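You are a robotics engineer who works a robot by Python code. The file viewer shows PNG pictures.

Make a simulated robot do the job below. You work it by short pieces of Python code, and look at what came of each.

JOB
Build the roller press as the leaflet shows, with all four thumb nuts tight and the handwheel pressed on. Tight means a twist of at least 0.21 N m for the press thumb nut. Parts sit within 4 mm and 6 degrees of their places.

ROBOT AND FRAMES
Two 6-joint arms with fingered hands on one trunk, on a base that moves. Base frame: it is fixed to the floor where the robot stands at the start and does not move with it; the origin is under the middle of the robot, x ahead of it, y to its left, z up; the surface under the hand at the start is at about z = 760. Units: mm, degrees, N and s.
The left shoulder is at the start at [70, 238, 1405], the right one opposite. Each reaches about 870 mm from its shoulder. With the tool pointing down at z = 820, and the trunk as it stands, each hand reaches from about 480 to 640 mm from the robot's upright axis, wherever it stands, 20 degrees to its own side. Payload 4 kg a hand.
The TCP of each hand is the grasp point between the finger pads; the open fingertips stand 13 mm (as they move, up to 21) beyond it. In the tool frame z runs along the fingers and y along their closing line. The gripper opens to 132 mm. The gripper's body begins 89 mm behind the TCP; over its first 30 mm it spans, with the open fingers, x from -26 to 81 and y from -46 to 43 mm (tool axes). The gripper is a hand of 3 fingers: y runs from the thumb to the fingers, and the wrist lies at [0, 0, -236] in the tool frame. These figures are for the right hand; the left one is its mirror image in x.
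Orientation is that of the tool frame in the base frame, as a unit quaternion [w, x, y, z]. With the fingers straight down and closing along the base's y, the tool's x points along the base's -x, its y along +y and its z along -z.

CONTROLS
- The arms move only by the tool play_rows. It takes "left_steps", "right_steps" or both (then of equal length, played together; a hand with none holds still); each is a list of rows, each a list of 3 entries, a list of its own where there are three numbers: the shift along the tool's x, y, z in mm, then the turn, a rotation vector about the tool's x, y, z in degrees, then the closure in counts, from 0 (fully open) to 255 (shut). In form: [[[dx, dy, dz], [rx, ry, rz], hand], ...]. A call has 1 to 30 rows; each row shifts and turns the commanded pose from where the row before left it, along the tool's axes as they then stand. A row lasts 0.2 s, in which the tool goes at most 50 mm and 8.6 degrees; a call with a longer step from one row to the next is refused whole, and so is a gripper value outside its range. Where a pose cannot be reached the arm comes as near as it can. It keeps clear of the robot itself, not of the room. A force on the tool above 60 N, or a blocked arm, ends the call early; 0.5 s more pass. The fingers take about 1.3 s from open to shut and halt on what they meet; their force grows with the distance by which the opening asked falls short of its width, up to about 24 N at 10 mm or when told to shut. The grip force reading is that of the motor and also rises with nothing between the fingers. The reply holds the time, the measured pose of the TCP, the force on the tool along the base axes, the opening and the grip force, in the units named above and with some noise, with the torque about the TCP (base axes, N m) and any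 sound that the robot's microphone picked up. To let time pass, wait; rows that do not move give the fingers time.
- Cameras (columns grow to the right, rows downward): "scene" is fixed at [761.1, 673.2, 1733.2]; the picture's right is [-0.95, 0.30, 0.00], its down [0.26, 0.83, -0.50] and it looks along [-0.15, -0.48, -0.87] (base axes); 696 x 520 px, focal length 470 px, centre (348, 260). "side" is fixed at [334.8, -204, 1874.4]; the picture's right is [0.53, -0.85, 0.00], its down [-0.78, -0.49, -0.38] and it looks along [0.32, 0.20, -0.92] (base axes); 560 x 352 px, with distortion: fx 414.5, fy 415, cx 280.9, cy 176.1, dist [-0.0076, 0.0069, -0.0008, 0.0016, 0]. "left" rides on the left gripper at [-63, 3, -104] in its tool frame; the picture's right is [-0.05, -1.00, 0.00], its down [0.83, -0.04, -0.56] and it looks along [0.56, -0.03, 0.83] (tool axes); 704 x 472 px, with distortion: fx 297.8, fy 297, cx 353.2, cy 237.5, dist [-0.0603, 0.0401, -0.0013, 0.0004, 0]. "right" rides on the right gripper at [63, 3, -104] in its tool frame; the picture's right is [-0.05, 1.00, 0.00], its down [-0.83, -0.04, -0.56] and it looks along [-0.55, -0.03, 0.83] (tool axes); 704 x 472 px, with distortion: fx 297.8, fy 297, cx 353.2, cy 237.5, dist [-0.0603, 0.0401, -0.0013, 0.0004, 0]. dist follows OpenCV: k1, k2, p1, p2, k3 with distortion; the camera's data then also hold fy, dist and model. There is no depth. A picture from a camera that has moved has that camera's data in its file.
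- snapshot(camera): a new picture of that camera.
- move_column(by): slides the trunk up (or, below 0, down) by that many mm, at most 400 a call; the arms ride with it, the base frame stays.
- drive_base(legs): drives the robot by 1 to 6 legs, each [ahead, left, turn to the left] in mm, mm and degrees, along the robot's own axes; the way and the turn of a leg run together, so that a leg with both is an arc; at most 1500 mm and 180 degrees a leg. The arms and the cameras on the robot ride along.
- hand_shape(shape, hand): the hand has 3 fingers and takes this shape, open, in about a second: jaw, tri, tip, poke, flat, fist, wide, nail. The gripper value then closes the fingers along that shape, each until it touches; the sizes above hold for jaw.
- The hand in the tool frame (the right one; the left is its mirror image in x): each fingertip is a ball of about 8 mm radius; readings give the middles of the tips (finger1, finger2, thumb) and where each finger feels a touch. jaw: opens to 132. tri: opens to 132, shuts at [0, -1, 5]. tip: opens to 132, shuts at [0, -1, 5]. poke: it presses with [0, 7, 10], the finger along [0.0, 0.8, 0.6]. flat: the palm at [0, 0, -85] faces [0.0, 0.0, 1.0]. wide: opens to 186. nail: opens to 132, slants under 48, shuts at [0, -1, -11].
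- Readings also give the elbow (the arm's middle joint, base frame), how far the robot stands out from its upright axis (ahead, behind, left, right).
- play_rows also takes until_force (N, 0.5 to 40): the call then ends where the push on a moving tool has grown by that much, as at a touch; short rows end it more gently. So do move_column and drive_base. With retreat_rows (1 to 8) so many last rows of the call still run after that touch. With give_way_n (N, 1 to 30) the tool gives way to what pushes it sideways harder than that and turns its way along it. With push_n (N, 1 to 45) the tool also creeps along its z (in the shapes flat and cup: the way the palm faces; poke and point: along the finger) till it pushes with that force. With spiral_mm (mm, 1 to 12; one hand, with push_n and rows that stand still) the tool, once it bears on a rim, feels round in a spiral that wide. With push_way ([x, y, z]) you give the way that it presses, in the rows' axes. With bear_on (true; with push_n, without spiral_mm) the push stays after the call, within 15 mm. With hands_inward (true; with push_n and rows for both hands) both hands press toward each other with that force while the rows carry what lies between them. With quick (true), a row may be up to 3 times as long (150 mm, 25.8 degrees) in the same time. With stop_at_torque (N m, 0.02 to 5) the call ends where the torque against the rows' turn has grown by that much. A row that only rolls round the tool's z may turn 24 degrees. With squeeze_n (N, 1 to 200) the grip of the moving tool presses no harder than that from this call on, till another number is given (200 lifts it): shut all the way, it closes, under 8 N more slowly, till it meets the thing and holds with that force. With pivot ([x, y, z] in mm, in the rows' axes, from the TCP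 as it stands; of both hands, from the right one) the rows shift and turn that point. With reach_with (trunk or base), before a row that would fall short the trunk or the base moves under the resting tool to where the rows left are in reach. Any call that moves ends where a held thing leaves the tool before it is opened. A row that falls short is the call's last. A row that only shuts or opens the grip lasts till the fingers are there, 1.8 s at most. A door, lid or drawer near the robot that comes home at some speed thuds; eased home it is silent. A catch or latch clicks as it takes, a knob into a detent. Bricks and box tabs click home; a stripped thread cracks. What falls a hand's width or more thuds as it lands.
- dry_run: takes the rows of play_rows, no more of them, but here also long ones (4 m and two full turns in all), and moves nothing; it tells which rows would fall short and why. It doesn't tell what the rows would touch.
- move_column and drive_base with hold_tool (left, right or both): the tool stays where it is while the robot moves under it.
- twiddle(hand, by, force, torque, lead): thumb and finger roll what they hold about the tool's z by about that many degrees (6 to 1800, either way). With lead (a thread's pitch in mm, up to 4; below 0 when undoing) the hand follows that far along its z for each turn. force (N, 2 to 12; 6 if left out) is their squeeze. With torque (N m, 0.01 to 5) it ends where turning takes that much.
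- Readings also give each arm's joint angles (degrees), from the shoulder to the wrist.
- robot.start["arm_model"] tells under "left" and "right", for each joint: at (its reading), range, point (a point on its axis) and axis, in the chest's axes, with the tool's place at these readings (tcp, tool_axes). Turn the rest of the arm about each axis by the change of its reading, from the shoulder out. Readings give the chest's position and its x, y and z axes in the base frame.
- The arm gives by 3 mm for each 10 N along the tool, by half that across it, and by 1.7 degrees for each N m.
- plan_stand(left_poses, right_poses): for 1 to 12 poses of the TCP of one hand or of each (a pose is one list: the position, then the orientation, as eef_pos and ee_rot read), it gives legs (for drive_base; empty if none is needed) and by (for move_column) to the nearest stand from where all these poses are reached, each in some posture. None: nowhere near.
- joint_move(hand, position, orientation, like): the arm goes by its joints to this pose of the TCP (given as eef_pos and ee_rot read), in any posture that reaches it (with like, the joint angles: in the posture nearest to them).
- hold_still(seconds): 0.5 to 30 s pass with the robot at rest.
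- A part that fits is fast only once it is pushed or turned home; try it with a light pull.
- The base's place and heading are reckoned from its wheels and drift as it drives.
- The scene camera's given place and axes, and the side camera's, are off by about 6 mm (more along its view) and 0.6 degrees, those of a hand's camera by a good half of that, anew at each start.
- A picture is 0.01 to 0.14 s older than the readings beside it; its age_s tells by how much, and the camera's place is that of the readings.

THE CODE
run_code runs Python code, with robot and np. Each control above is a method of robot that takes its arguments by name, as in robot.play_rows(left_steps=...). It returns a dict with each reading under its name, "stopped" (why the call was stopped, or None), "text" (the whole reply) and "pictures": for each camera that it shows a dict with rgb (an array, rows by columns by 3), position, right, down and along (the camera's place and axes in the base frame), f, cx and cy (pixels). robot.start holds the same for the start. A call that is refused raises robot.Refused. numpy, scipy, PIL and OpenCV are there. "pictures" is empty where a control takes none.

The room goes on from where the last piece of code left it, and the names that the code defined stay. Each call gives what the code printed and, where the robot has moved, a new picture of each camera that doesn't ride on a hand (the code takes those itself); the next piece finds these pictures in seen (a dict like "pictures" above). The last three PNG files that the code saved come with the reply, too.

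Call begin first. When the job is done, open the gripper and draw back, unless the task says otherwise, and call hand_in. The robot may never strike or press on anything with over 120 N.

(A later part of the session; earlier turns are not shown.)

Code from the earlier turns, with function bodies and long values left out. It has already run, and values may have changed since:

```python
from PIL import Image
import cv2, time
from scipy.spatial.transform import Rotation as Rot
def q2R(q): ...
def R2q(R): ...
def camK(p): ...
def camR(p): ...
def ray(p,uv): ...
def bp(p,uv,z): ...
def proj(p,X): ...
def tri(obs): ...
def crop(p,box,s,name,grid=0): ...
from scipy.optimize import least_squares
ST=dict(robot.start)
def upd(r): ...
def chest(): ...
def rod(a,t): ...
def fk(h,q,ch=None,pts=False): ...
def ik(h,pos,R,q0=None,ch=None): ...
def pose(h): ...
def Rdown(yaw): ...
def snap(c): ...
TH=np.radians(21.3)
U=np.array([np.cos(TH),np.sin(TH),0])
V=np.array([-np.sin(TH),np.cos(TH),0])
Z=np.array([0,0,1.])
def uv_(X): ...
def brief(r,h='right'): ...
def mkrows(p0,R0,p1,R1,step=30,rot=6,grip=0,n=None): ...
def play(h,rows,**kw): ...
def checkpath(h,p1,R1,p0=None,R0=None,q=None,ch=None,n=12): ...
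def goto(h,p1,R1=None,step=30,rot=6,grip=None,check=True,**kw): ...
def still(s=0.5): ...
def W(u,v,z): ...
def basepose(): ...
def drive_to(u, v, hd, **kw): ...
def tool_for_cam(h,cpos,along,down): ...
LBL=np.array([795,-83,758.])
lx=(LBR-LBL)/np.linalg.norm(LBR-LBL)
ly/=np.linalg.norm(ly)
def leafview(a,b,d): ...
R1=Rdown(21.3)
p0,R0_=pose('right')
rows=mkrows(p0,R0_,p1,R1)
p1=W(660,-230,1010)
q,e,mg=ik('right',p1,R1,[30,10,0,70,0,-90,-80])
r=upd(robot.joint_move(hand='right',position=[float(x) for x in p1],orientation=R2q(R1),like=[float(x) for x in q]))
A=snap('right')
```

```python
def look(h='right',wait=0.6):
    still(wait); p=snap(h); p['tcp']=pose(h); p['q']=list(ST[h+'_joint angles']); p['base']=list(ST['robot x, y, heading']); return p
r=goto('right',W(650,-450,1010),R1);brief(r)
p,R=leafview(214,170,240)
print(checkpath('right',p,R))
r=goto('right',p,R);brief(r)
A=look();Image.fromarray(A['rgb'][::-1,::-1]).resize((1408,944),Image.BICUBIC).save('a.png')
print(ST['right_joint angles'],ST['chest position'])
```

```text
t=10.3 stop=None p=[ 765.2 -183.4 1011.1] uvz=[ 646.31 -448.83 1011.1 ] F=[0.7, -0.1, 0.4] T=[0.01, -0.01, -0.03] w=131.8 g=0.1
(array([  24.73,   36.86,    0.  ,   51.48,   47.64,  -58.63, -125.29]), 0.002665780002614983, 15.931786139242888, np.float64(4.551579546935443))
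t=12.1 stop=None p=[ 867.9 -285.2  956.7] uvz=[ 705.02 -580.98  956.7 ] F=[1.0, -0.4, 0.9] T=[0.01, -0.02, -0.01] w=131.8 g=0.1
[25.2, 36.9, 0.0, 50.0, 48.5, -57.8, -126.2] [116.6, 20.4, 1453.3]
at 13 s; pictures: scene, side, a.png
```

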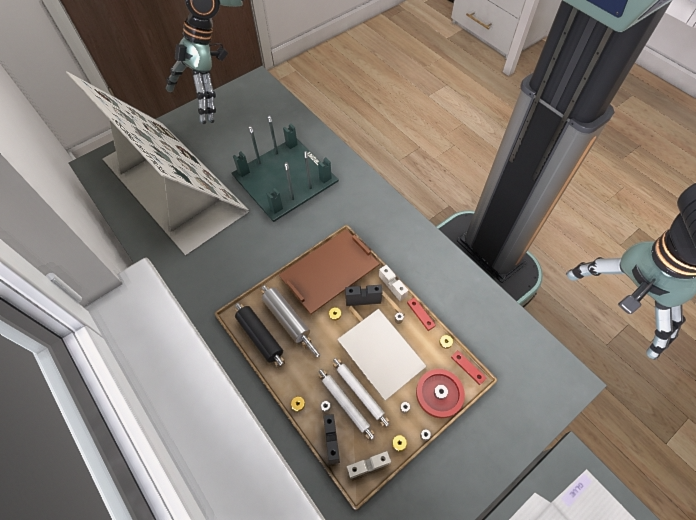

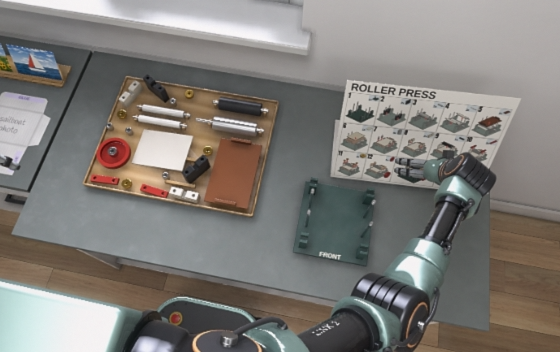

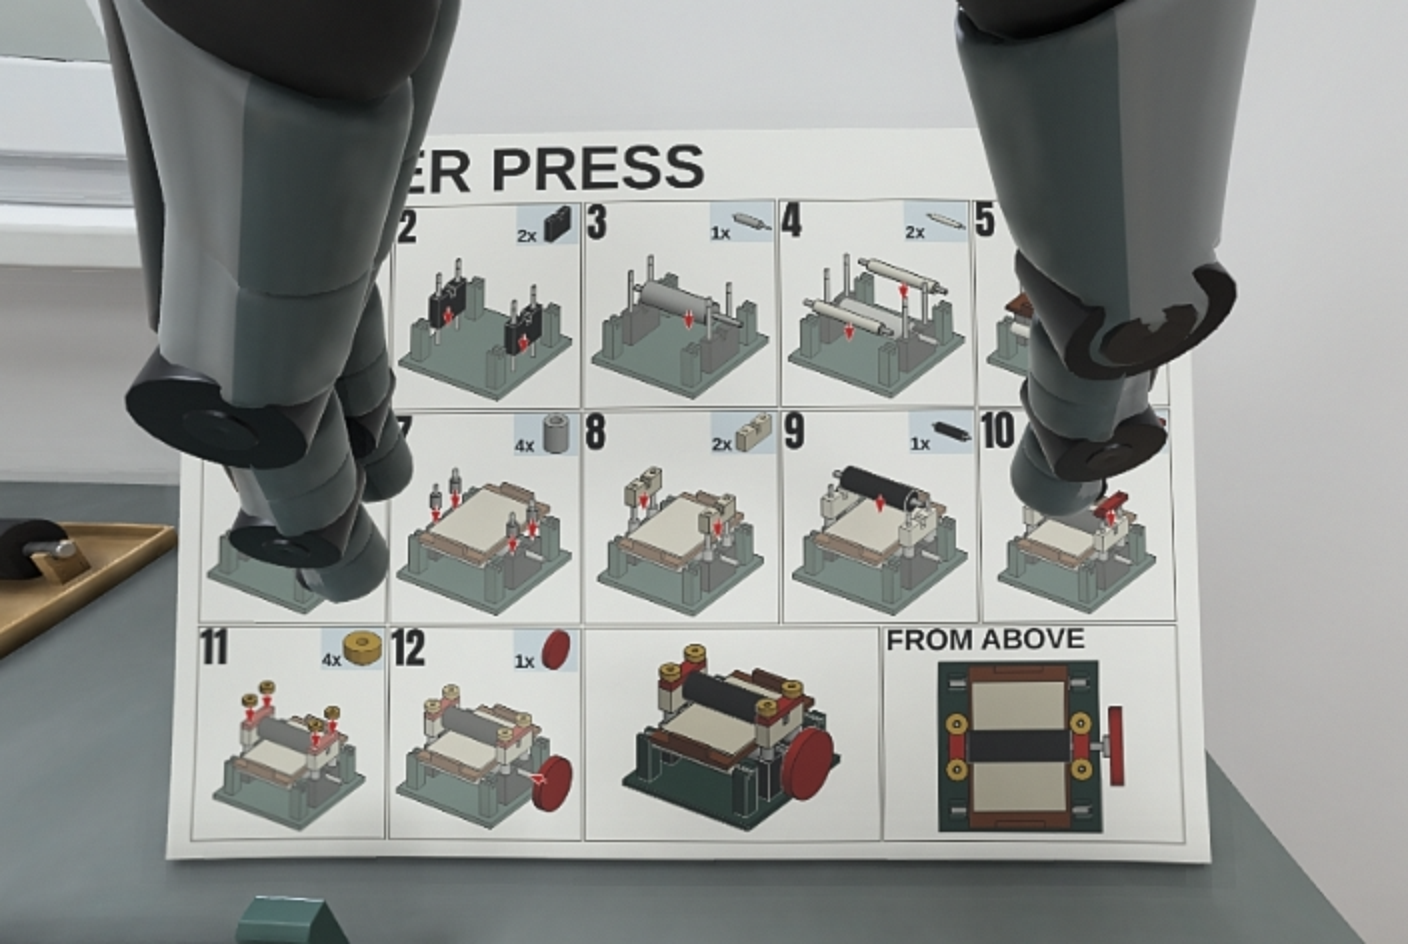

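```python
LV=[A]
def rectleaf(p,box,s):
    a0,b0,a1,b1=box
    aa,bb=np.meshgrid(np.arange(a0,a1,1/s),np.arange(b1,b0,-1/s))
    X=LBL+aa[...,None]*lx+bb[...,None]*ly
    uv=proj(p,X.reshape(-1,3)).reshape(aa.shape+(2,)).astype(np.float32)
    return cv2.remap(p['rgb'],uv[...,0],uv[...,1],cv2.INTER_CUBIC)
p,R=leafview(70,225,175); r=goto('right',p,R);brief(r)
B=look();LV.append(B);Image.fromarray(rectleaf(B,(0,85,250,270),5.5)).save('a.png')
p,R=leafview(290,170,175); print(checkpath('right',p,R)); r=goto('right',p,R);brief(r)
B=look();LV.append(B);Image.fromarray(rectleaf(B,(150,0,430,180),5)).save('b.png')
```

```text
t=14.4 stop=None p=[ 876.6 -118.3  976.8] uvz=[ 773.75 -428.65  976.8 ] F=[0.0, 0.2, 0.5] T=[-0.01, 0.0, -0.03] w=131.8 g=0.1
(array([  49.09,   33.88,    0.  ,   10.73,   47.13,  -43.27, -147.82]), 51.05525273001158, 8.734506376168577, np.float64(17.16193581694987))
Traceback (most recent call last):
  File "code12", line 11, in <module>
    p,R=leafview(290,170,175); print(checkpath('right',p,R)); r=goto('right',p,R);brief(r)
                                                                ~~~~^^^^^^^^^^^^^
  File "code6", line 34, in goto
    if e>3: raise Exception(f'unreachable e={e} q={q}')
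            ^^^^^^^^^^^^^^^^^^^^^^^^^^^^^^^^^^^^^^^^^^^
Exception: unreachable e=51.05525273001158 q=[  49.09   33.88    0.     10.73   47.13  -43.27 -147.82]
at 15 s; pictures: scene, side, a.png
```

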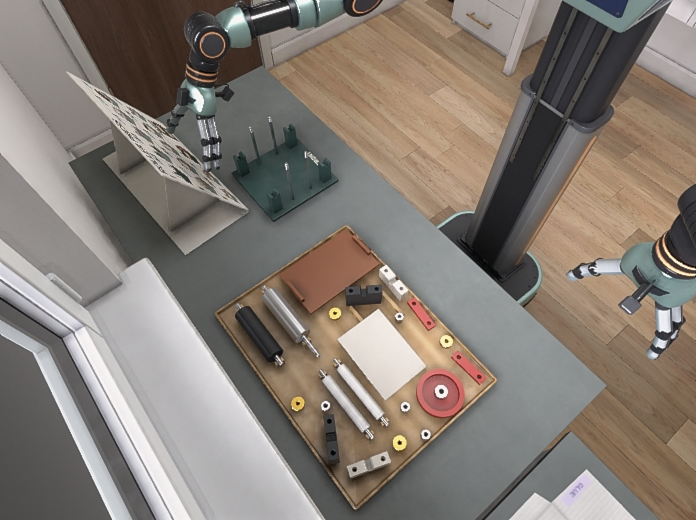

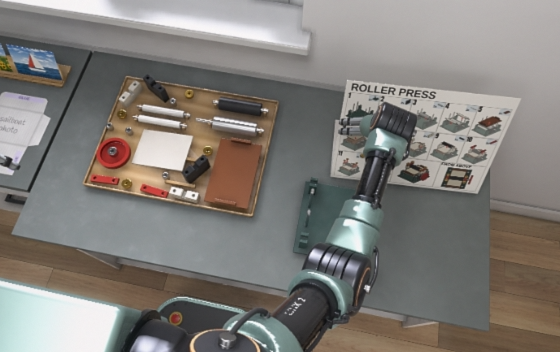

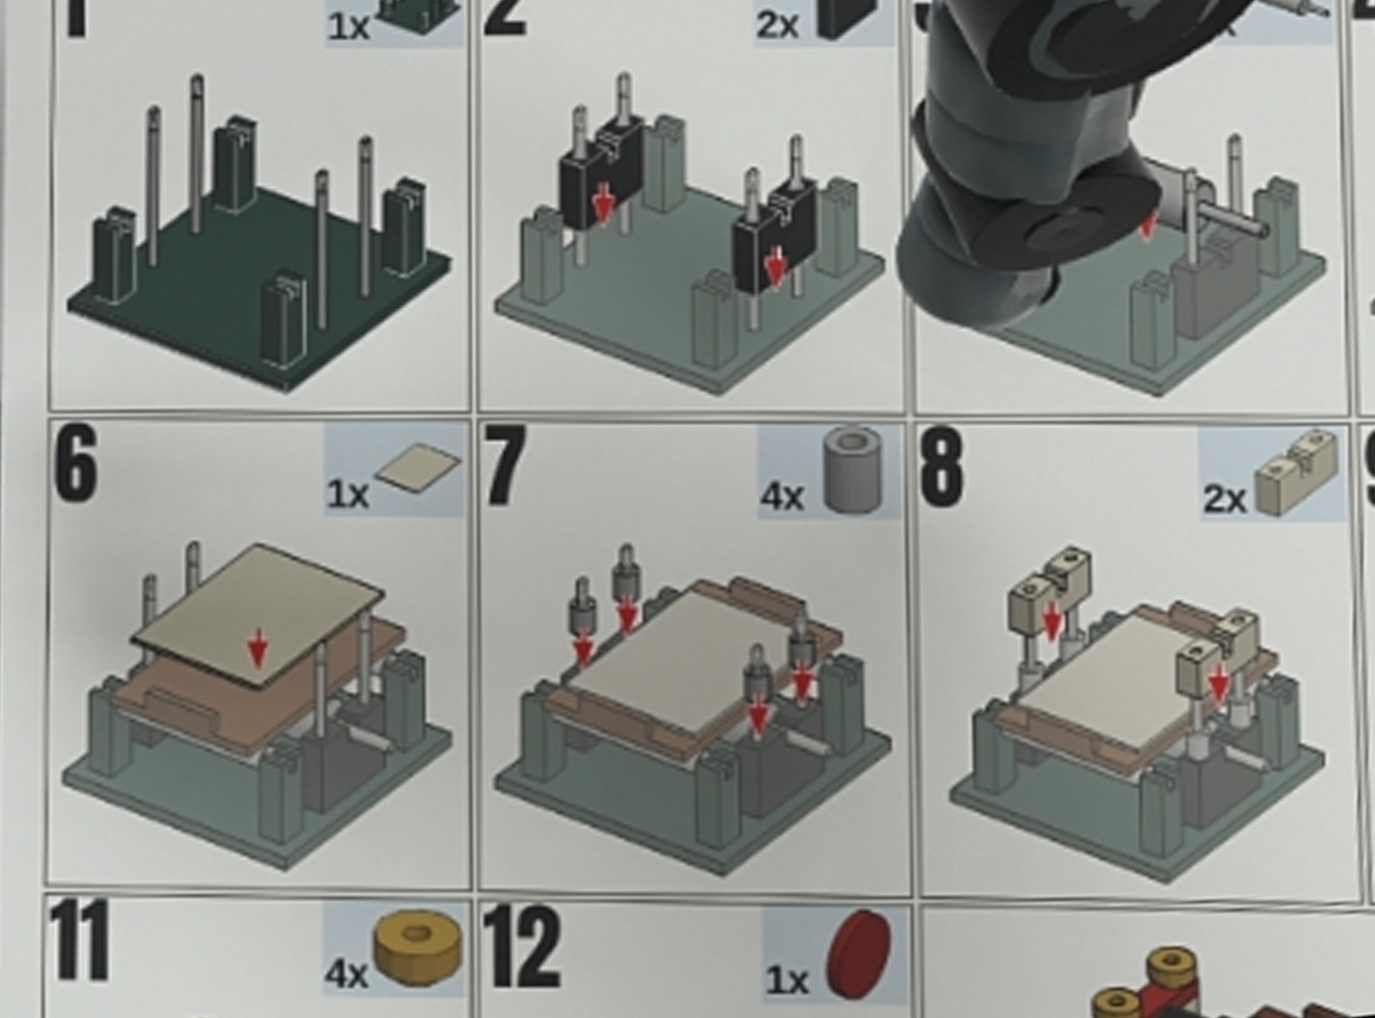

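```python
p,R=leafview(200,200,220); r=goto('right',p,R);brief(r)
r=upd(robot.move_column(by=-130,hold_tool='right'));brief(r)
p,R=leafview(290,165,180); print(checkpath('right',p,R)); r=goto('right',p,R);brief(r)
B=look();LV.append(B);Image.fromarray(rectleaf(B,(150,0,430,150),5)).save('a.png')
p,R=leafview(330,250,200); print(checkpath('right',p,R)); r=goto('right',p,R);brief(r)
B=look();LV.append(B);Image.fromarray(rectleaf(B,(230,85,430,275),5)).save('b.png')
```

```text
t=16.5 stop=None p=[ 889.5 -258.5  976.7] uvz=[ 734.84 -563.95  976.7 ] F=[0.6, 0.0, -0.5] T=[-0.02, 0.01, 0.01] w=131.8 g=0.0
t=19.0 stop=None p=[ 888.9 -258.5  977.1] uvz=[ 734.28 -563.74  977.1 ] F=[0.2, 0.9, -0.6] T=[-0.01, 0.01, -0.01] w=131.8 g=0.0
(array([  61.3 ,   37.97,    0.  ,   10.74,   39.26,  -58.39, -144.63]), 4.904593994466429, 8.735817219537507, np.float64(11.3467055296306))
Traceback (most recent call last):
  File "code13", line 4, in <module>
    p,R=leafview(290,165,180); print(checkpath('right',p,R)); r=goto('right',p,R);brief(r)
                                                                ~~~~^^^^^^^^^^^^^
  File "code6", line 34, in goto
    if e>3: raise Exception(f'unreachable e={e} q={q}')
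            ^^^^^^^^^^^^^^^^^^^^^^^^^^^^^^^^^^^^^^^^^^^
Exception: unreachable e=4.904593994466429 q=[  61.3    37.97    0.     10.74   39.26  -58.39 -144.63]
at 19 s; pictures: scene, side
```

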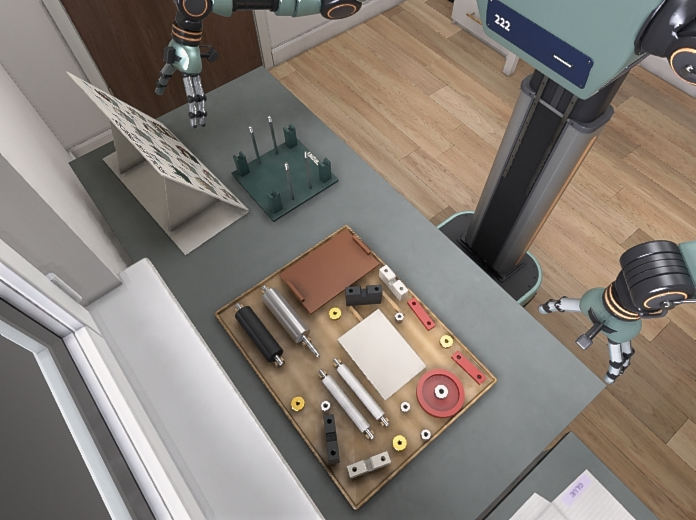

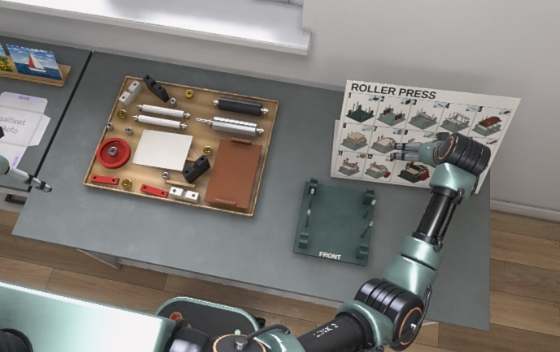

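```python
p,R=leafview(265,160,185); print(checkpath('right',p,R)); r=goto('right',p,R);brief(r)
B=look();LV.append(B);Image.fromarray(rectleaf(B,(80,0,430,100),4.5)).save('a.png')
p,R=leafview(270,260,235); print(checkpath('right',p,R)); r=goto('right',p,R);brief(r)
B=look();LV.append(B);Image.fromarray(rectleaf(B,(230,85,430,275),4.5)).save('b.png')
```

```text
(array([  45.48,   38.63,    0.  ,   35.45,   43.14,  -66.04, -132.83]), 0.002665780002723411, 33.449071341234486, np.float64(4.296271763103171))
t=20.2 stop=None p=[ 926.3 -310.8  923. ] uvz=[ 750.13 -626.05  923.  ] F=[0.0, -0.3, -0.5] T=[0.01, 0.03, 0.01] w=131.8 g=0.1
(array([  49.27,   42.76,    0.  ,   48.1 ,   41.95,  -80.68, -125.55]), 0.002665780002615162, 34.316772783869624, np.float64(1.6571342779793312))
t=22.0 stop=None p=[ 935.6 -317.7 1036.6] uvz=[ 756.29 -635.86 1036.6 ] F=[0.7, 0.0, 0.4] T=[-0.01, -0.03, 0.01] w=131.8 g=0.0
at 23 s; pictures: scene, side, a.png, b.png
```

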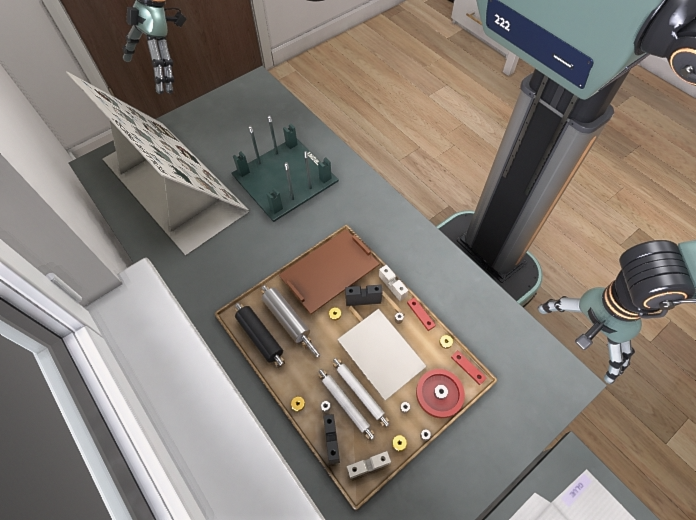

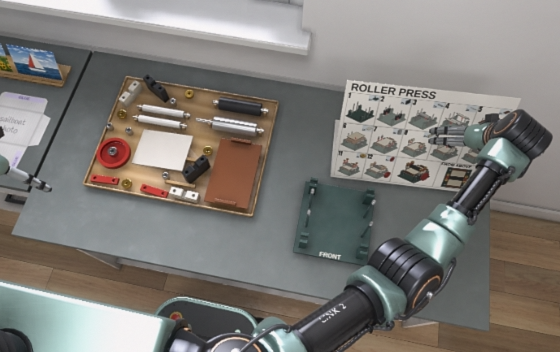

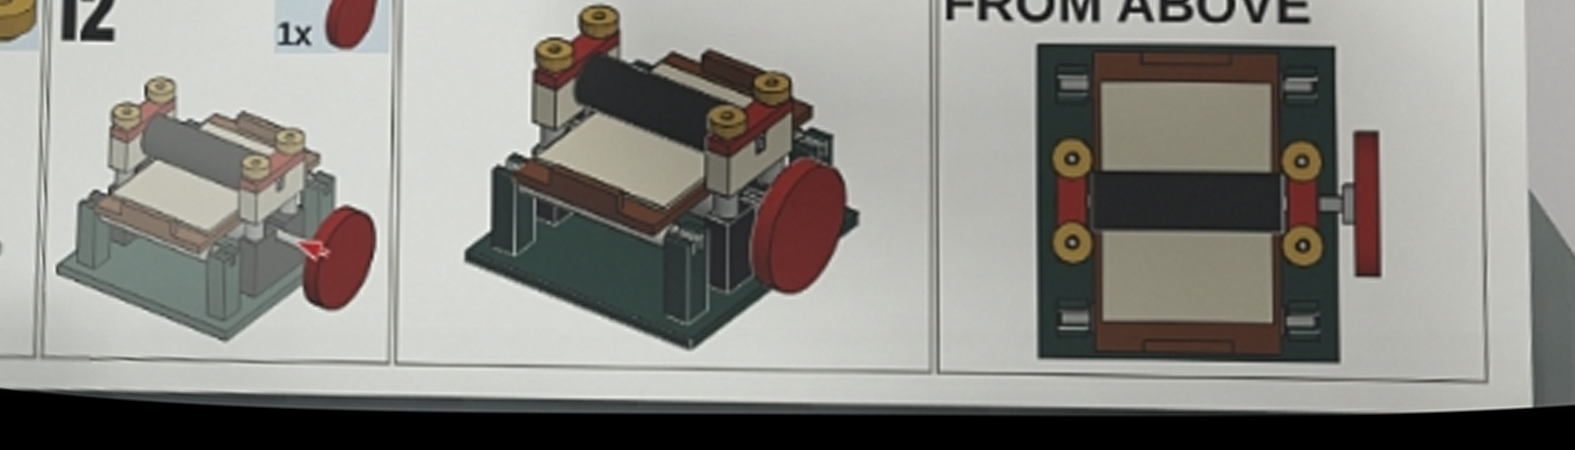

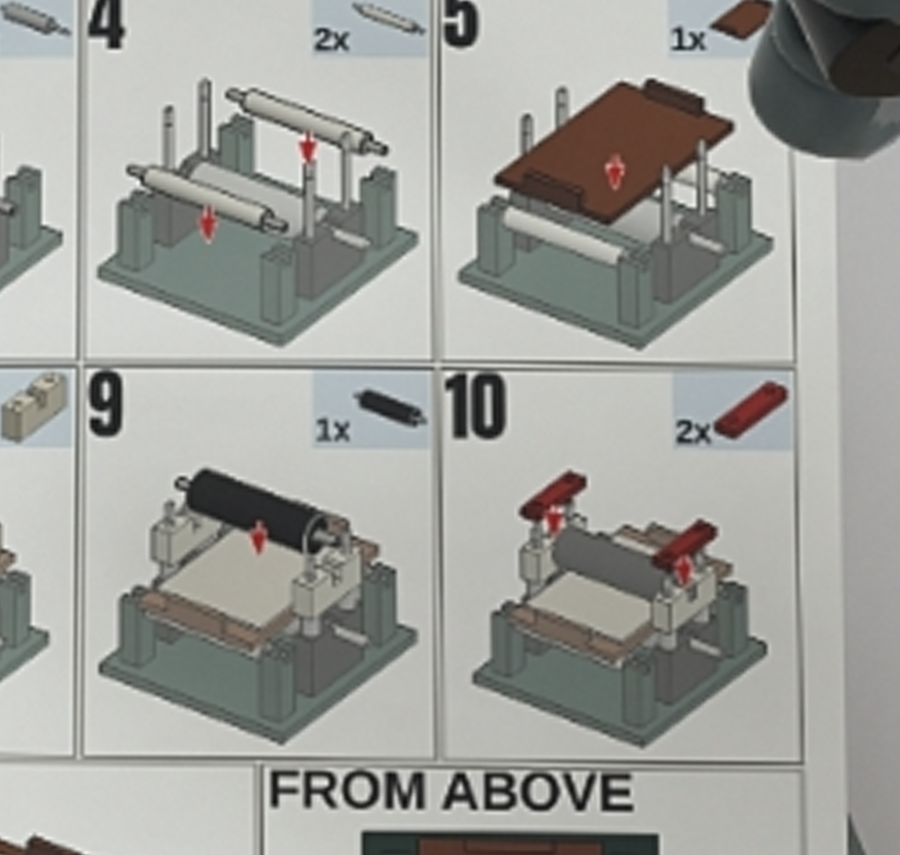

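```python
p,R=leafview(200,200,260); r=goto('right',p,R);brief(r)
r=upd(robot.move_column(by=160,hold_tool='right'));brief(r)
r=goto('right',W(640,-400,975),R1);brief(r)
A=look(wait=1.0);B=look()
ga=cv2.cvtColor(A['rgb'],cv2.COLOR_RGB2GRAY);gb=cv2.cvtColor(B['rgb'],cv2.COLOR_RGB2GRAY)
pts=cv2.goodFeaturesToTrack(ga,80,0.02,15)
p2,st,er=cv2.calcOpticalFlowPyrLK(ga,gb,pts,None)
print(np.abs(p2-pts)[:,0].max(0),np.abs(p2-pts)[:,0].mean(0))
print(A['position'],B['position'],A['along'],B['along'])
Image.fromarray(A['rgb']).resize((1408,944),Image.BICUBIC).save('a.png')
```

```text
t=23.8 stop=None p=[ 856.8 -274.3  996.1] uvz=[ 698.63 -566.8   996.1 ] F=[-1.4, 0.7, 0.2] T=[-0.02, 0.0, 0.0] w=131.8 g=0.2
t=26.8 stop=None p=[ 856.  -274.   994.8] uvz=[ 698.   -566.23  994.8 ] F=[-0.7, 0.2, -0.6] T=[0.03, 0.01, -0.02] w=131.8 g=0.1
t=28.6 stop=None p=[ 740.3 -139.3  977.4] uvz=[ 639.13 -398.7   977.4 ] F=[0.0, 0.3, 0.0] T=[0.0, 0.01, 0.0] w=131.8 g=0.1
[0.3  0.21] [0.13 0.05]
[ 681.6 -158.8 1082.5] [ 681.6 -158.9 1082.5] [ 0.53  0.17 -0.83] [ 0.53  0.17 -0.83]
at 30 s; pictures: scene, side, a.png
```

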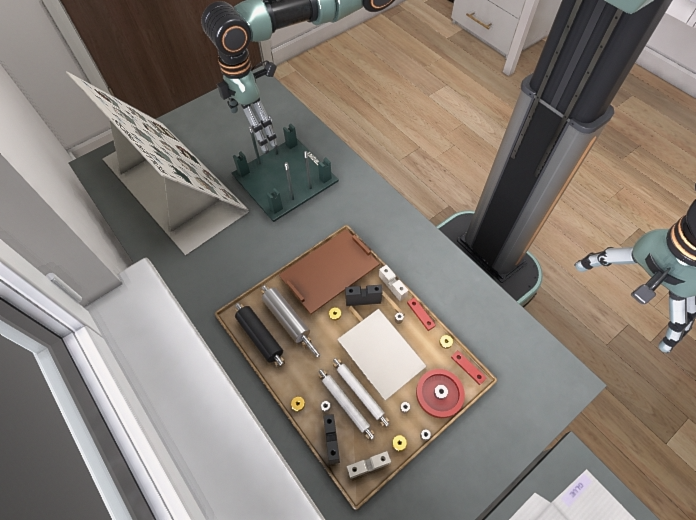

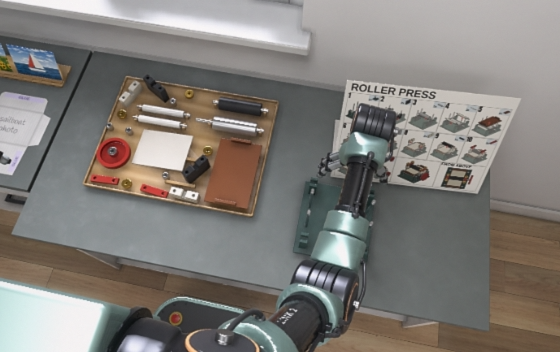

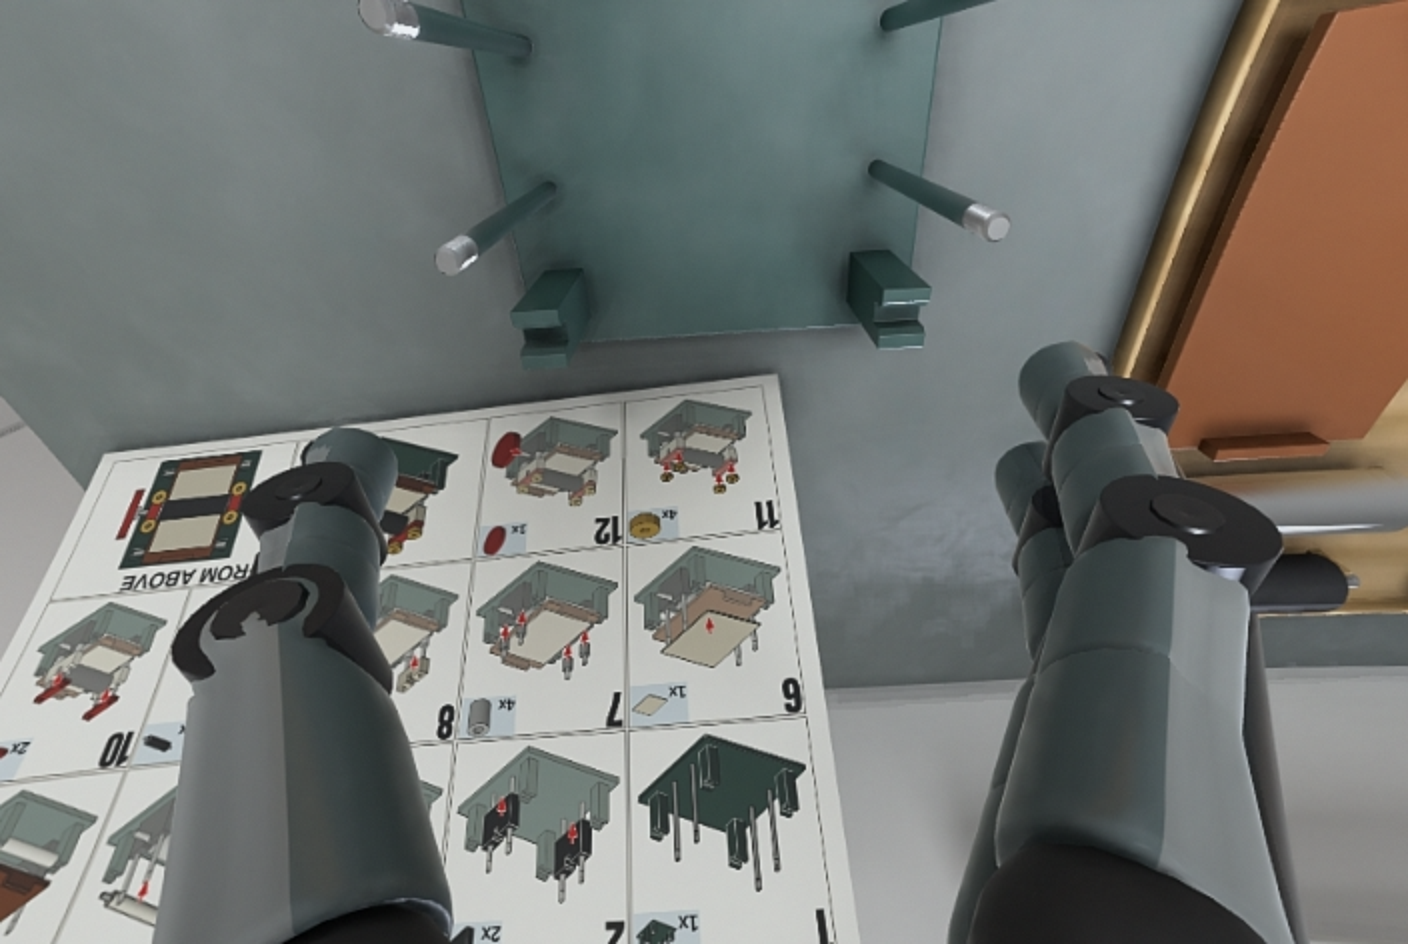

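```python
def RT(yaw=0,tx=0,ty=0):
    # yaw relative to table; then tilts about tool x,y
    return Rdown(np.degrees(TH)+yaw)@Rot.from_euler('xy',[tx,ty],degrees=True).as_matrix()
CV=[A]
plan=[(560,-400,975,0,0,-5),(520,-400,960,0,0,0),(560,-480,975,35,0,0),(570,-450,975,70,0,0),(590,-430,965,90,0,10),(600,-380,965,40,15,10),(600,-330,975,-35,0,0),(580,-340,970,-70,0,0),(590,-350,965,-40,-15,15),(620,-400,965,0,0,25),(600,-450,965,0,20,10),(600,-350,965,0,-20,10)]
q=ST['right_joint angles'];pp,RR=pose('right')
for u,v,z,y,tx,ty in plan:
    q,e,mg,j=checkpath('right',W(u,v,z),RT(y,tx,ty),pp,RR,q);pp,RR=W(u,v,z),RT(y,tx,ty);print(q,round(e,1),round(mg,1),round(j,1), RR[:,2]@U,RR[:,2]@V)
```

```text
[  2.81  24.89   0.    94.97  24.87 -92.35 -88.33] 0.0 19.9 2.3 0.08715574274765818 -5.953235450320773e-19
[ -1.08  25.66   0.    96.56  25.7  -94.86 -87.58] 0.0 20.1 0.3 0.0 0.0
[   8.2    33.47    0.     82.52   33.05  -91.98 -129.54] 0.0 20.4 3.7 0.0 0.0
[   9.61   28.91    0.     83.84   28.49  -94.23 -163.41] 0.0 8.6 2.8 0.0 0.0
[   6.88   20.89    0.     90.5    11.46  -94.37 -172.  ] 52.4 0.0 1.8 -4.862504513403565e-17 -0.17364817766693036
[  11.91    6.57    0.     85.06  -11.41  -94.22 -134.09] 34.0 0.0 4.2 0.037876076068145026 -0.3060824666356272
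[ 13.93  10.08   0.    85.73   9.87 -99.75 -56.19] 0.0 14.4 6.7 0.0 0.0
[ 10.2   12.31   0.    89.25  12.22 -99.5  -20.6 ] 0.0 15.3 3.0 0.0 0.0
[ 14.88  23.19   0.    74.69  43.1  -94.45 -53.45] 0.0 16.2 3.4 -0.025145435436942594 0.35896379369578096
[  50.11   12.4     0.     20.32    2.94  -95.74 -102.06] 0.0 11.7 8.8 -0.4226182617406994 1.1130712326181134e-17
[ 22.13  12.96   0.    68.25  -9.12 -98.41 -98.7 ] 0.0 13.1 9.9 -0.16317591116653485 -0.34202014332566866
[  24.22   19.67    0.     62.37   36.26 -100.65  -96.22] 0.0 13.1 3.9 -0.1631759111665348 0.3420201433256687
at 30 s; pictures: none, as the robot has not moved
```

```python
plan=[(560,-400,975,0,0,-5),(520,-400,960,0,0,0),(560,-480,975,35,0,0),(570,-450,975,70,0,0),(600,-400,965,30,15,10),(600,-330,975,-35,0,0),(580,-340,970,-70,0,0),(570,-340,970,-100,0,0),(600,-400,975,-150,0,0),(590,-350,965,-40,-15,15),(600,-400,965,0,0,20),(600,-450,965,0,20,10),(600,-350,965,0,-20,10)]
for u,v,z,y,tx,ty in plan:
    r=goto('right',W(u,v,z),RT(y,tx,ty),rot=7)
    if r['stopped']: brief(r);break
    CV.append(look(wait=0.8))
def sheet(ps,name,cols=4,s=0.5):
    ims=[cv2.resize(p['rgb'] if isinstance(p,dict) else p,None,fx=s,fy=s,interpolation=cv2.INTER_AREA if s<1 else cv2.INTER_CUBIC) for p in ps]
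    while len(ims)%cols: ims.append(ims[0]*0)
    Image.fromarray(np.vstack([np.hstack(ims[i:i+cols]) for i in range(0,len(ims),cols)])).save(name)
sheet(CV,'a.png')
```

```text
at 64 s; pictures: scene, side, a.png
```

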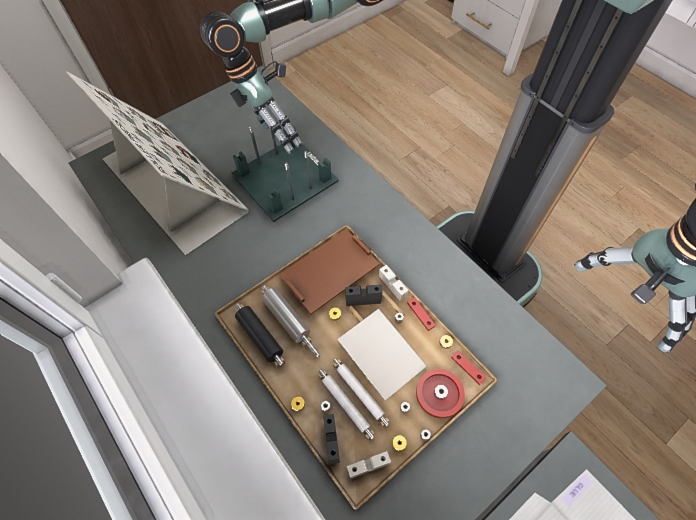

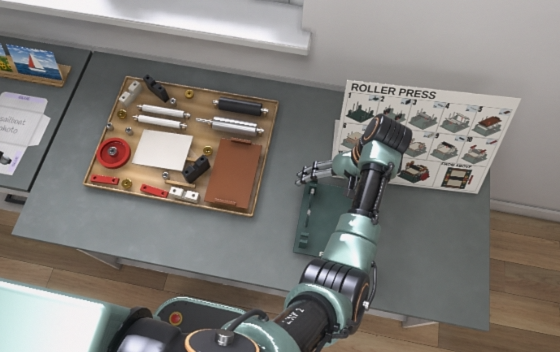

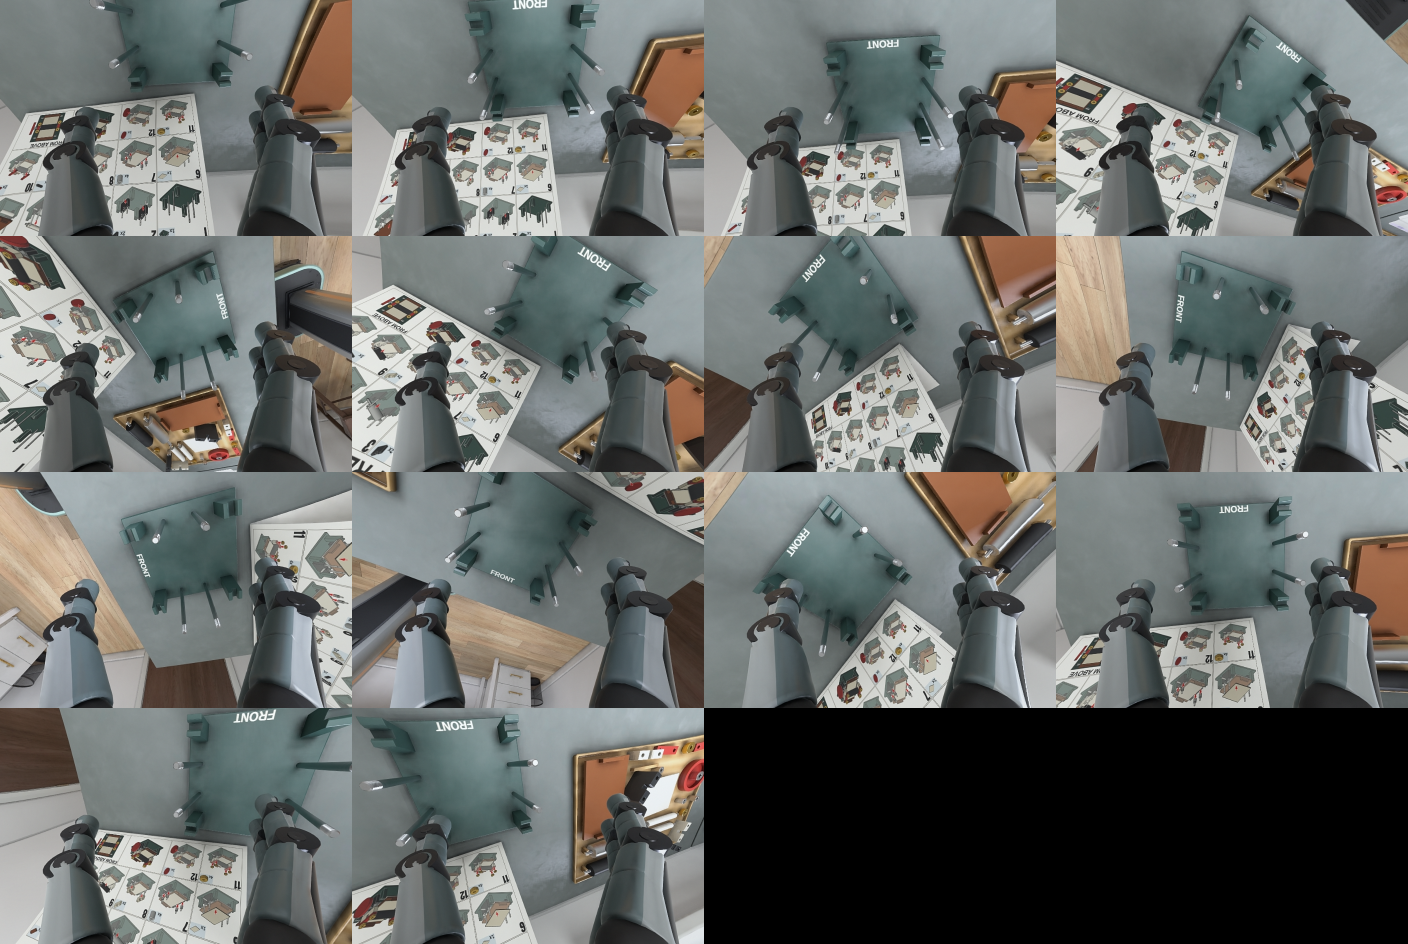

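```python
FM=np.ones((472,704),np.uint8)
cv2.fillPoly(FM,[np.array([(70,472),(80,320),(115,240),(150,208),(200,208),(205,300),(235,472)]),np.array([(468,472),(495,340),(492,220),(505,165),(555,165),(600,210),(650,260),(660,472)])],0)
def rectplane(p,O,ex,ey,box,s,mask=None,img=None):
    a0,b0,a1,b1=box
    aa,bb=np.meshgrid(a0+np.arange(int((a1-a0)*s))/s,b1-np.arange(int((b1-b0)*s))/s)
    X=O+aa[...,None]*ex+bb[...,None]*ey
    uv=fproj(p,X.reshape(-1,3)).reshape(aa.shape+(2,)).astype(np.float32)
    im=cv2.remap(p['rgb'] if img is None else img,uv[...,0],uv[...,1],cv2.INTER_CUBIC)
    if mask is None: return im
    return im,cv2.remap(mask,uv[...,0],uv[...,1],cv2.INTER_NEAREST)
def fproj(p,X):
    K,d=camK(p); Xc=(np.atleast_2d(X)-np.array(p['position']))@camR(p)
    z=np.maximum(Xc[:,2],1e-3); x=Xc[:,0]/z;y=Xc[:,1]/z;r2=x*x+y*y
    f=1+d[0]*r2+d[1]*r2*r2+d[4]*r2**3
    xd=x*f+2*d[2]*x*y+d[3]*(r2+2*x*x); yd=y*f+d[2]*(r2+2*y*y)+2*d[3]*x*y
    return np.clip(np.c_[K[0,0]*xd+K[0,2],K[1,1]*yd+K[1,2]],-1e4,1e4)
ALL=CV+LV
def track(views,refi,O,ex,ey,box,s,hw=14,sr=22,nf=120,thr=.85):
    RI=[rectplane(p,O,ex,ey,box,s,FM) for p in views]
    G=[cv2.GaussianBlur(cv2.cvtColor(a,cv2.COLOR_RGB2GRAY).astype(np.float32),(0,0),1.2) for a,m in RI]
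    M=[cv2.erode(m,np.ones((2*hw+3,2*hw+3),np.uint8),borderValue=0) for a,m in RI]
    pts=cv2.goodFeaturesToTrack(G[refi],nf,0.03,int(hw*1.2),mask=M[refi],blockSize=9)[:,0].astype(int)
    tracks=[]
    for x,y in pts:
        T=G[refi][y-hw:y+hw+1,x-hw:x+hw+1];tr={}
        for i,g in enumerate(G):
            x0,y0=max(0,x-hw-sr),max(0,y-hw-sr)
            Sx=g[y0:y+hw+sr+1,x0:x+hw+sr+1]
            c=cv2.matchTemplate(Sx,T,cv2.TM_CCOEFF_NORMED);_,mx,_,(a,b)=cv2.minMaxLoc(c)
            if mx<thr or a in(0,c.shape[1]-1) or b in(0,c.shape[0]-1): continue
            if not M[i][y0+b+hw,x0+a+hw]: continue
            da=(c[b,a-1]-c[b,a+1])/(2*(c[b,a-1]-2*c[b,a]+c[b,a+1]));db=(c[b-1,a]-c[b+1,a])/(2*(c[b-1,a]-2*c[b,a]+c[b+1,a]))
            X=O+ex*(box[0]+(x0+a+da+hw)/s)+ey*(box[3]-(y0+b+db+hw)/s)
            tr[i]=fproj(views[i],X)[0]
        if len(tr)>=4: tracks.append(tr)
    return tracks,RI
TR,RI=track(ALL,len(CV),LBL,lx,ly,(-10,-10,440,300),2)
print(len(TR),[sum(i in t for t in TR) for i in range(len(ALL))])
TF,RF=track(ALL,2,Z*768,-V,U,(300,450,500,540),3,hw=14,sr=25,nf=10,thr=.85)
print(len(TF),[sum(i in t for t in TF) for i in range(len(ALL))])
sheet([a for a,m in RF[:14]],'a.png',4,.5)
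```

```text
98 [49, 42, 37, 46, 24, 66, 71, 60, 8, 8, 36, 35, 58, 14, 98, 33, 80, 67]
10 [0, 5, 10, 10, 10, 10, 10, 4, 0, 0, 10, 10, 9, 10, 0, 0, 0, 0]
at 64 s; pictures: a.png
```

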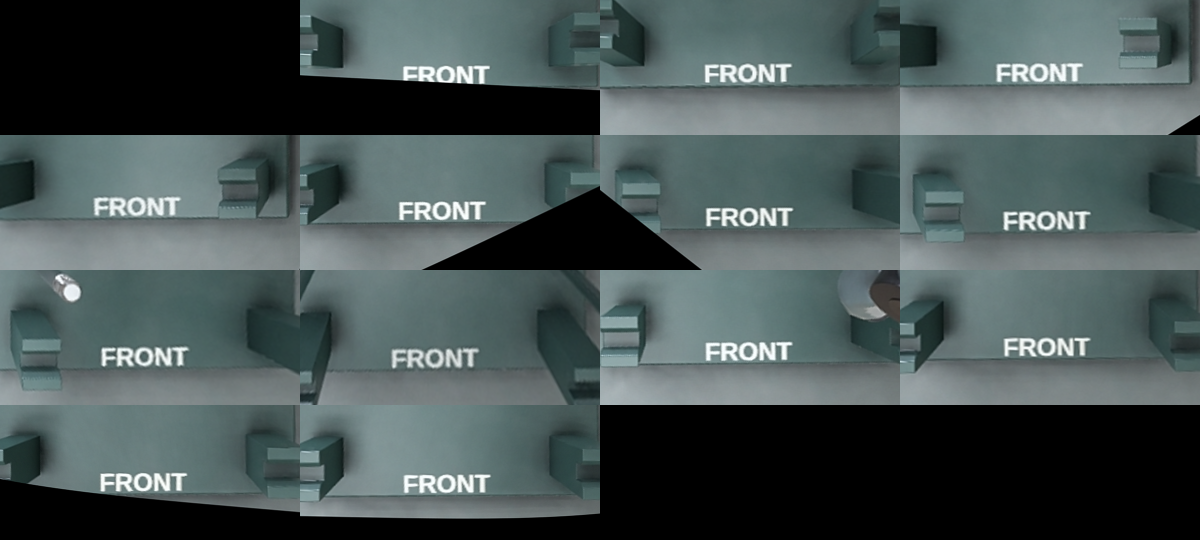

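```python
from scipy.sparse import lil_matrix
def corr(p,d):
    # d: 6 = translation (camera axes), rotvec (camera axes, deg)
    R=camR(p); R2=R@Rot.from_rotvec(np.radians(d[3:6])).as_matrix()
    o=dict(p); o['position']=np.array(p['position'])+R@d[:3]; o['right'],o['down'],o['along']=R2.T
    return o
def BA(views,tracks,sp=0.3,sr=0.05,intr=False,x0=None):
    nv=len(views);nt=len(tracks)
    X0=np.array([tri([(views[i],uv) for i,uv in t.items()])[0] for t in tracks])
    obs=[(np.array([j for j,t in enumerate(tracks) if i in t],int),np.array([t[i] for t in tracks if i in t]).reshape(-1,2)) for i in range(nv)]
    def mk(x,i):
        o=corr(corr(views[i],x[:6]),x[12+6*i:18+6*i])
        if intr:
            o['f']=o['f']*(1+x[6]/100);o['fy']=o['fy']*(1+x[7]/100);o['cx']+=x[8];o['cy']+=x[9];o['dist']=np.array(o['dist'])+np.array([x[10],x[11],0,0,0])/100
        return o
    def f(x):
        X=x[12+6*nv:].reshape(-1,3);out=[]
        for i in range(nv):
            if len(obs[i][0]): out.append((fproj(mk(x,i),X[obs[i][0]])-obs[i][1]).ravel()/.4)
        out.append((x[12:12+6*nv].reshape(-1,6)/np.array([sp]*3+[sr]*3)).ravel())
        out.append(x[:12]/np.array([5,5,5,.6,.6,.6,2,2,5,5,5,5]))
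        return np.concatenate(out)
    x=np.r_[np.zeros(12+6*nv),X0.ravel()]
    s=least_squares(f,x,loss='soft_l1',x_scale='jac',max_nfev=25)
    x=s.x;X=x[12+6*nv:].reshape(-1,3)
    res=[fproj(mk(x,i),X[obs[i][0]])-obs[i][1] for i in range(nv)]
    print('cal',x[:12],'rms',np.sqrt(np.mean(np.concatenate(res)**2)))
    return x,X,res,obs,[mk(x,i) for i in range(nv)]
t0=time.time()
x,X,res,obs,VW=BA(ALL,TR+TF);print(time.time()-t0)
print(x[12:12+6*len(ALL)].reshape(-1,6))
import matplotlib; matplotlib.use('Agg'); import matplotlib.pyplot as plt
```

```text
cal [ 1.59 -2.42  0.72 -0.07  0.44  0.23 -0.    0.    0.   -0.   -0.   -0.  ] rms 0.05879133464689182
44.406691789627075
[[-0.27 -0.59  0.34  0.04 -0.    0.19]
 [ 0.14 -0.02 -0.32  0.   -0.02  0.02]
 [ 0.86 -0.25  0.13  0.06  0.09  0.01]
 [-0.22 -0.07 -0.12  0.   -0.11 -0.01]
 [ 0.06  0.04 -0.3  -0.   -0.01  0.01]
 [-0.96  0.15  0.81 -0.03 -0.01 -0.01]
 [ 0.1  -0.05  0.03 -0.02 -0.   -0.12]
 [ 0.09  0.48 -0.26 -0.07  0.04 -0.03]
 [-0.28 -0.01  0.29  0.01 -0.07  0.02]
 [-0.   -0.02 -0.   -0.    0.01 -0.01]
 [ 0.11 -0.16 -0.57 -0.    0.03  0.03]
 [ 0.3   0.    0.03  0.01  0.03 -0.03]
 [-0.58  0.17  0.1  -0.02 -0.03 -0.  ]
 [-0.35  0.36  1.07 -0.02 -0.02 -0.05]
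 [ 1.35 -0.11 -0.59  0.01 -0.    0.08]
 [ 0.13  0.51  0.62 -0.02  0.06 -0.02]
 [ 0.37 -0.01  0.12  0.05  0.09 -0.08]
 [-0.15  0.05 -0.27  0.   -0.04  0.04]]
Traceback (most recent call last):
  File "code19", line 33, in <module>
    import matplotlib; matplotlib.use('Agg'); import matplotlib.pyplot as plt
    ^^^^^^^^^^^^^^^^^
ModuleNotFoundError: No module named 'matplotlib'
at 64 s; pictures: none, as the robot has not moved
```

```python
CAL={'right':x[:6].copy(),'left':np.zeros(6)}
XL=X[:len(TR)].copy();XF=X[len(TR):].copy()
print(np.array([uv_(a) for a in XF]).mean(0),np.array([uv_(a) for a in XF])[:,2])
def look(h='right',wait=0.6):
    still(wait); p=snap(h); p['tcp']=pose(h); p['q']=list(ST[h+'_joint angles']); p['base']=list(ST['robot x, y, heading']); return corr(p,CAL[h])
Image.fromarray(VW[11]['rgb']).resize((1408,944),Image.BICUBIC).save('a.png')
crop(VW[8],(200,0,520,350),3,'b.png',20)
crop(VW[4],(200,0,520,350),3,'c.png',20)
```

```text
[ 488.78 -395.11  773.09] [773.09 773.18 773.04 772.97 773.1  773.22 773.08 772.99 773.11 773.13]
at 64 s; pictures: a.png, b.png, c.png
```

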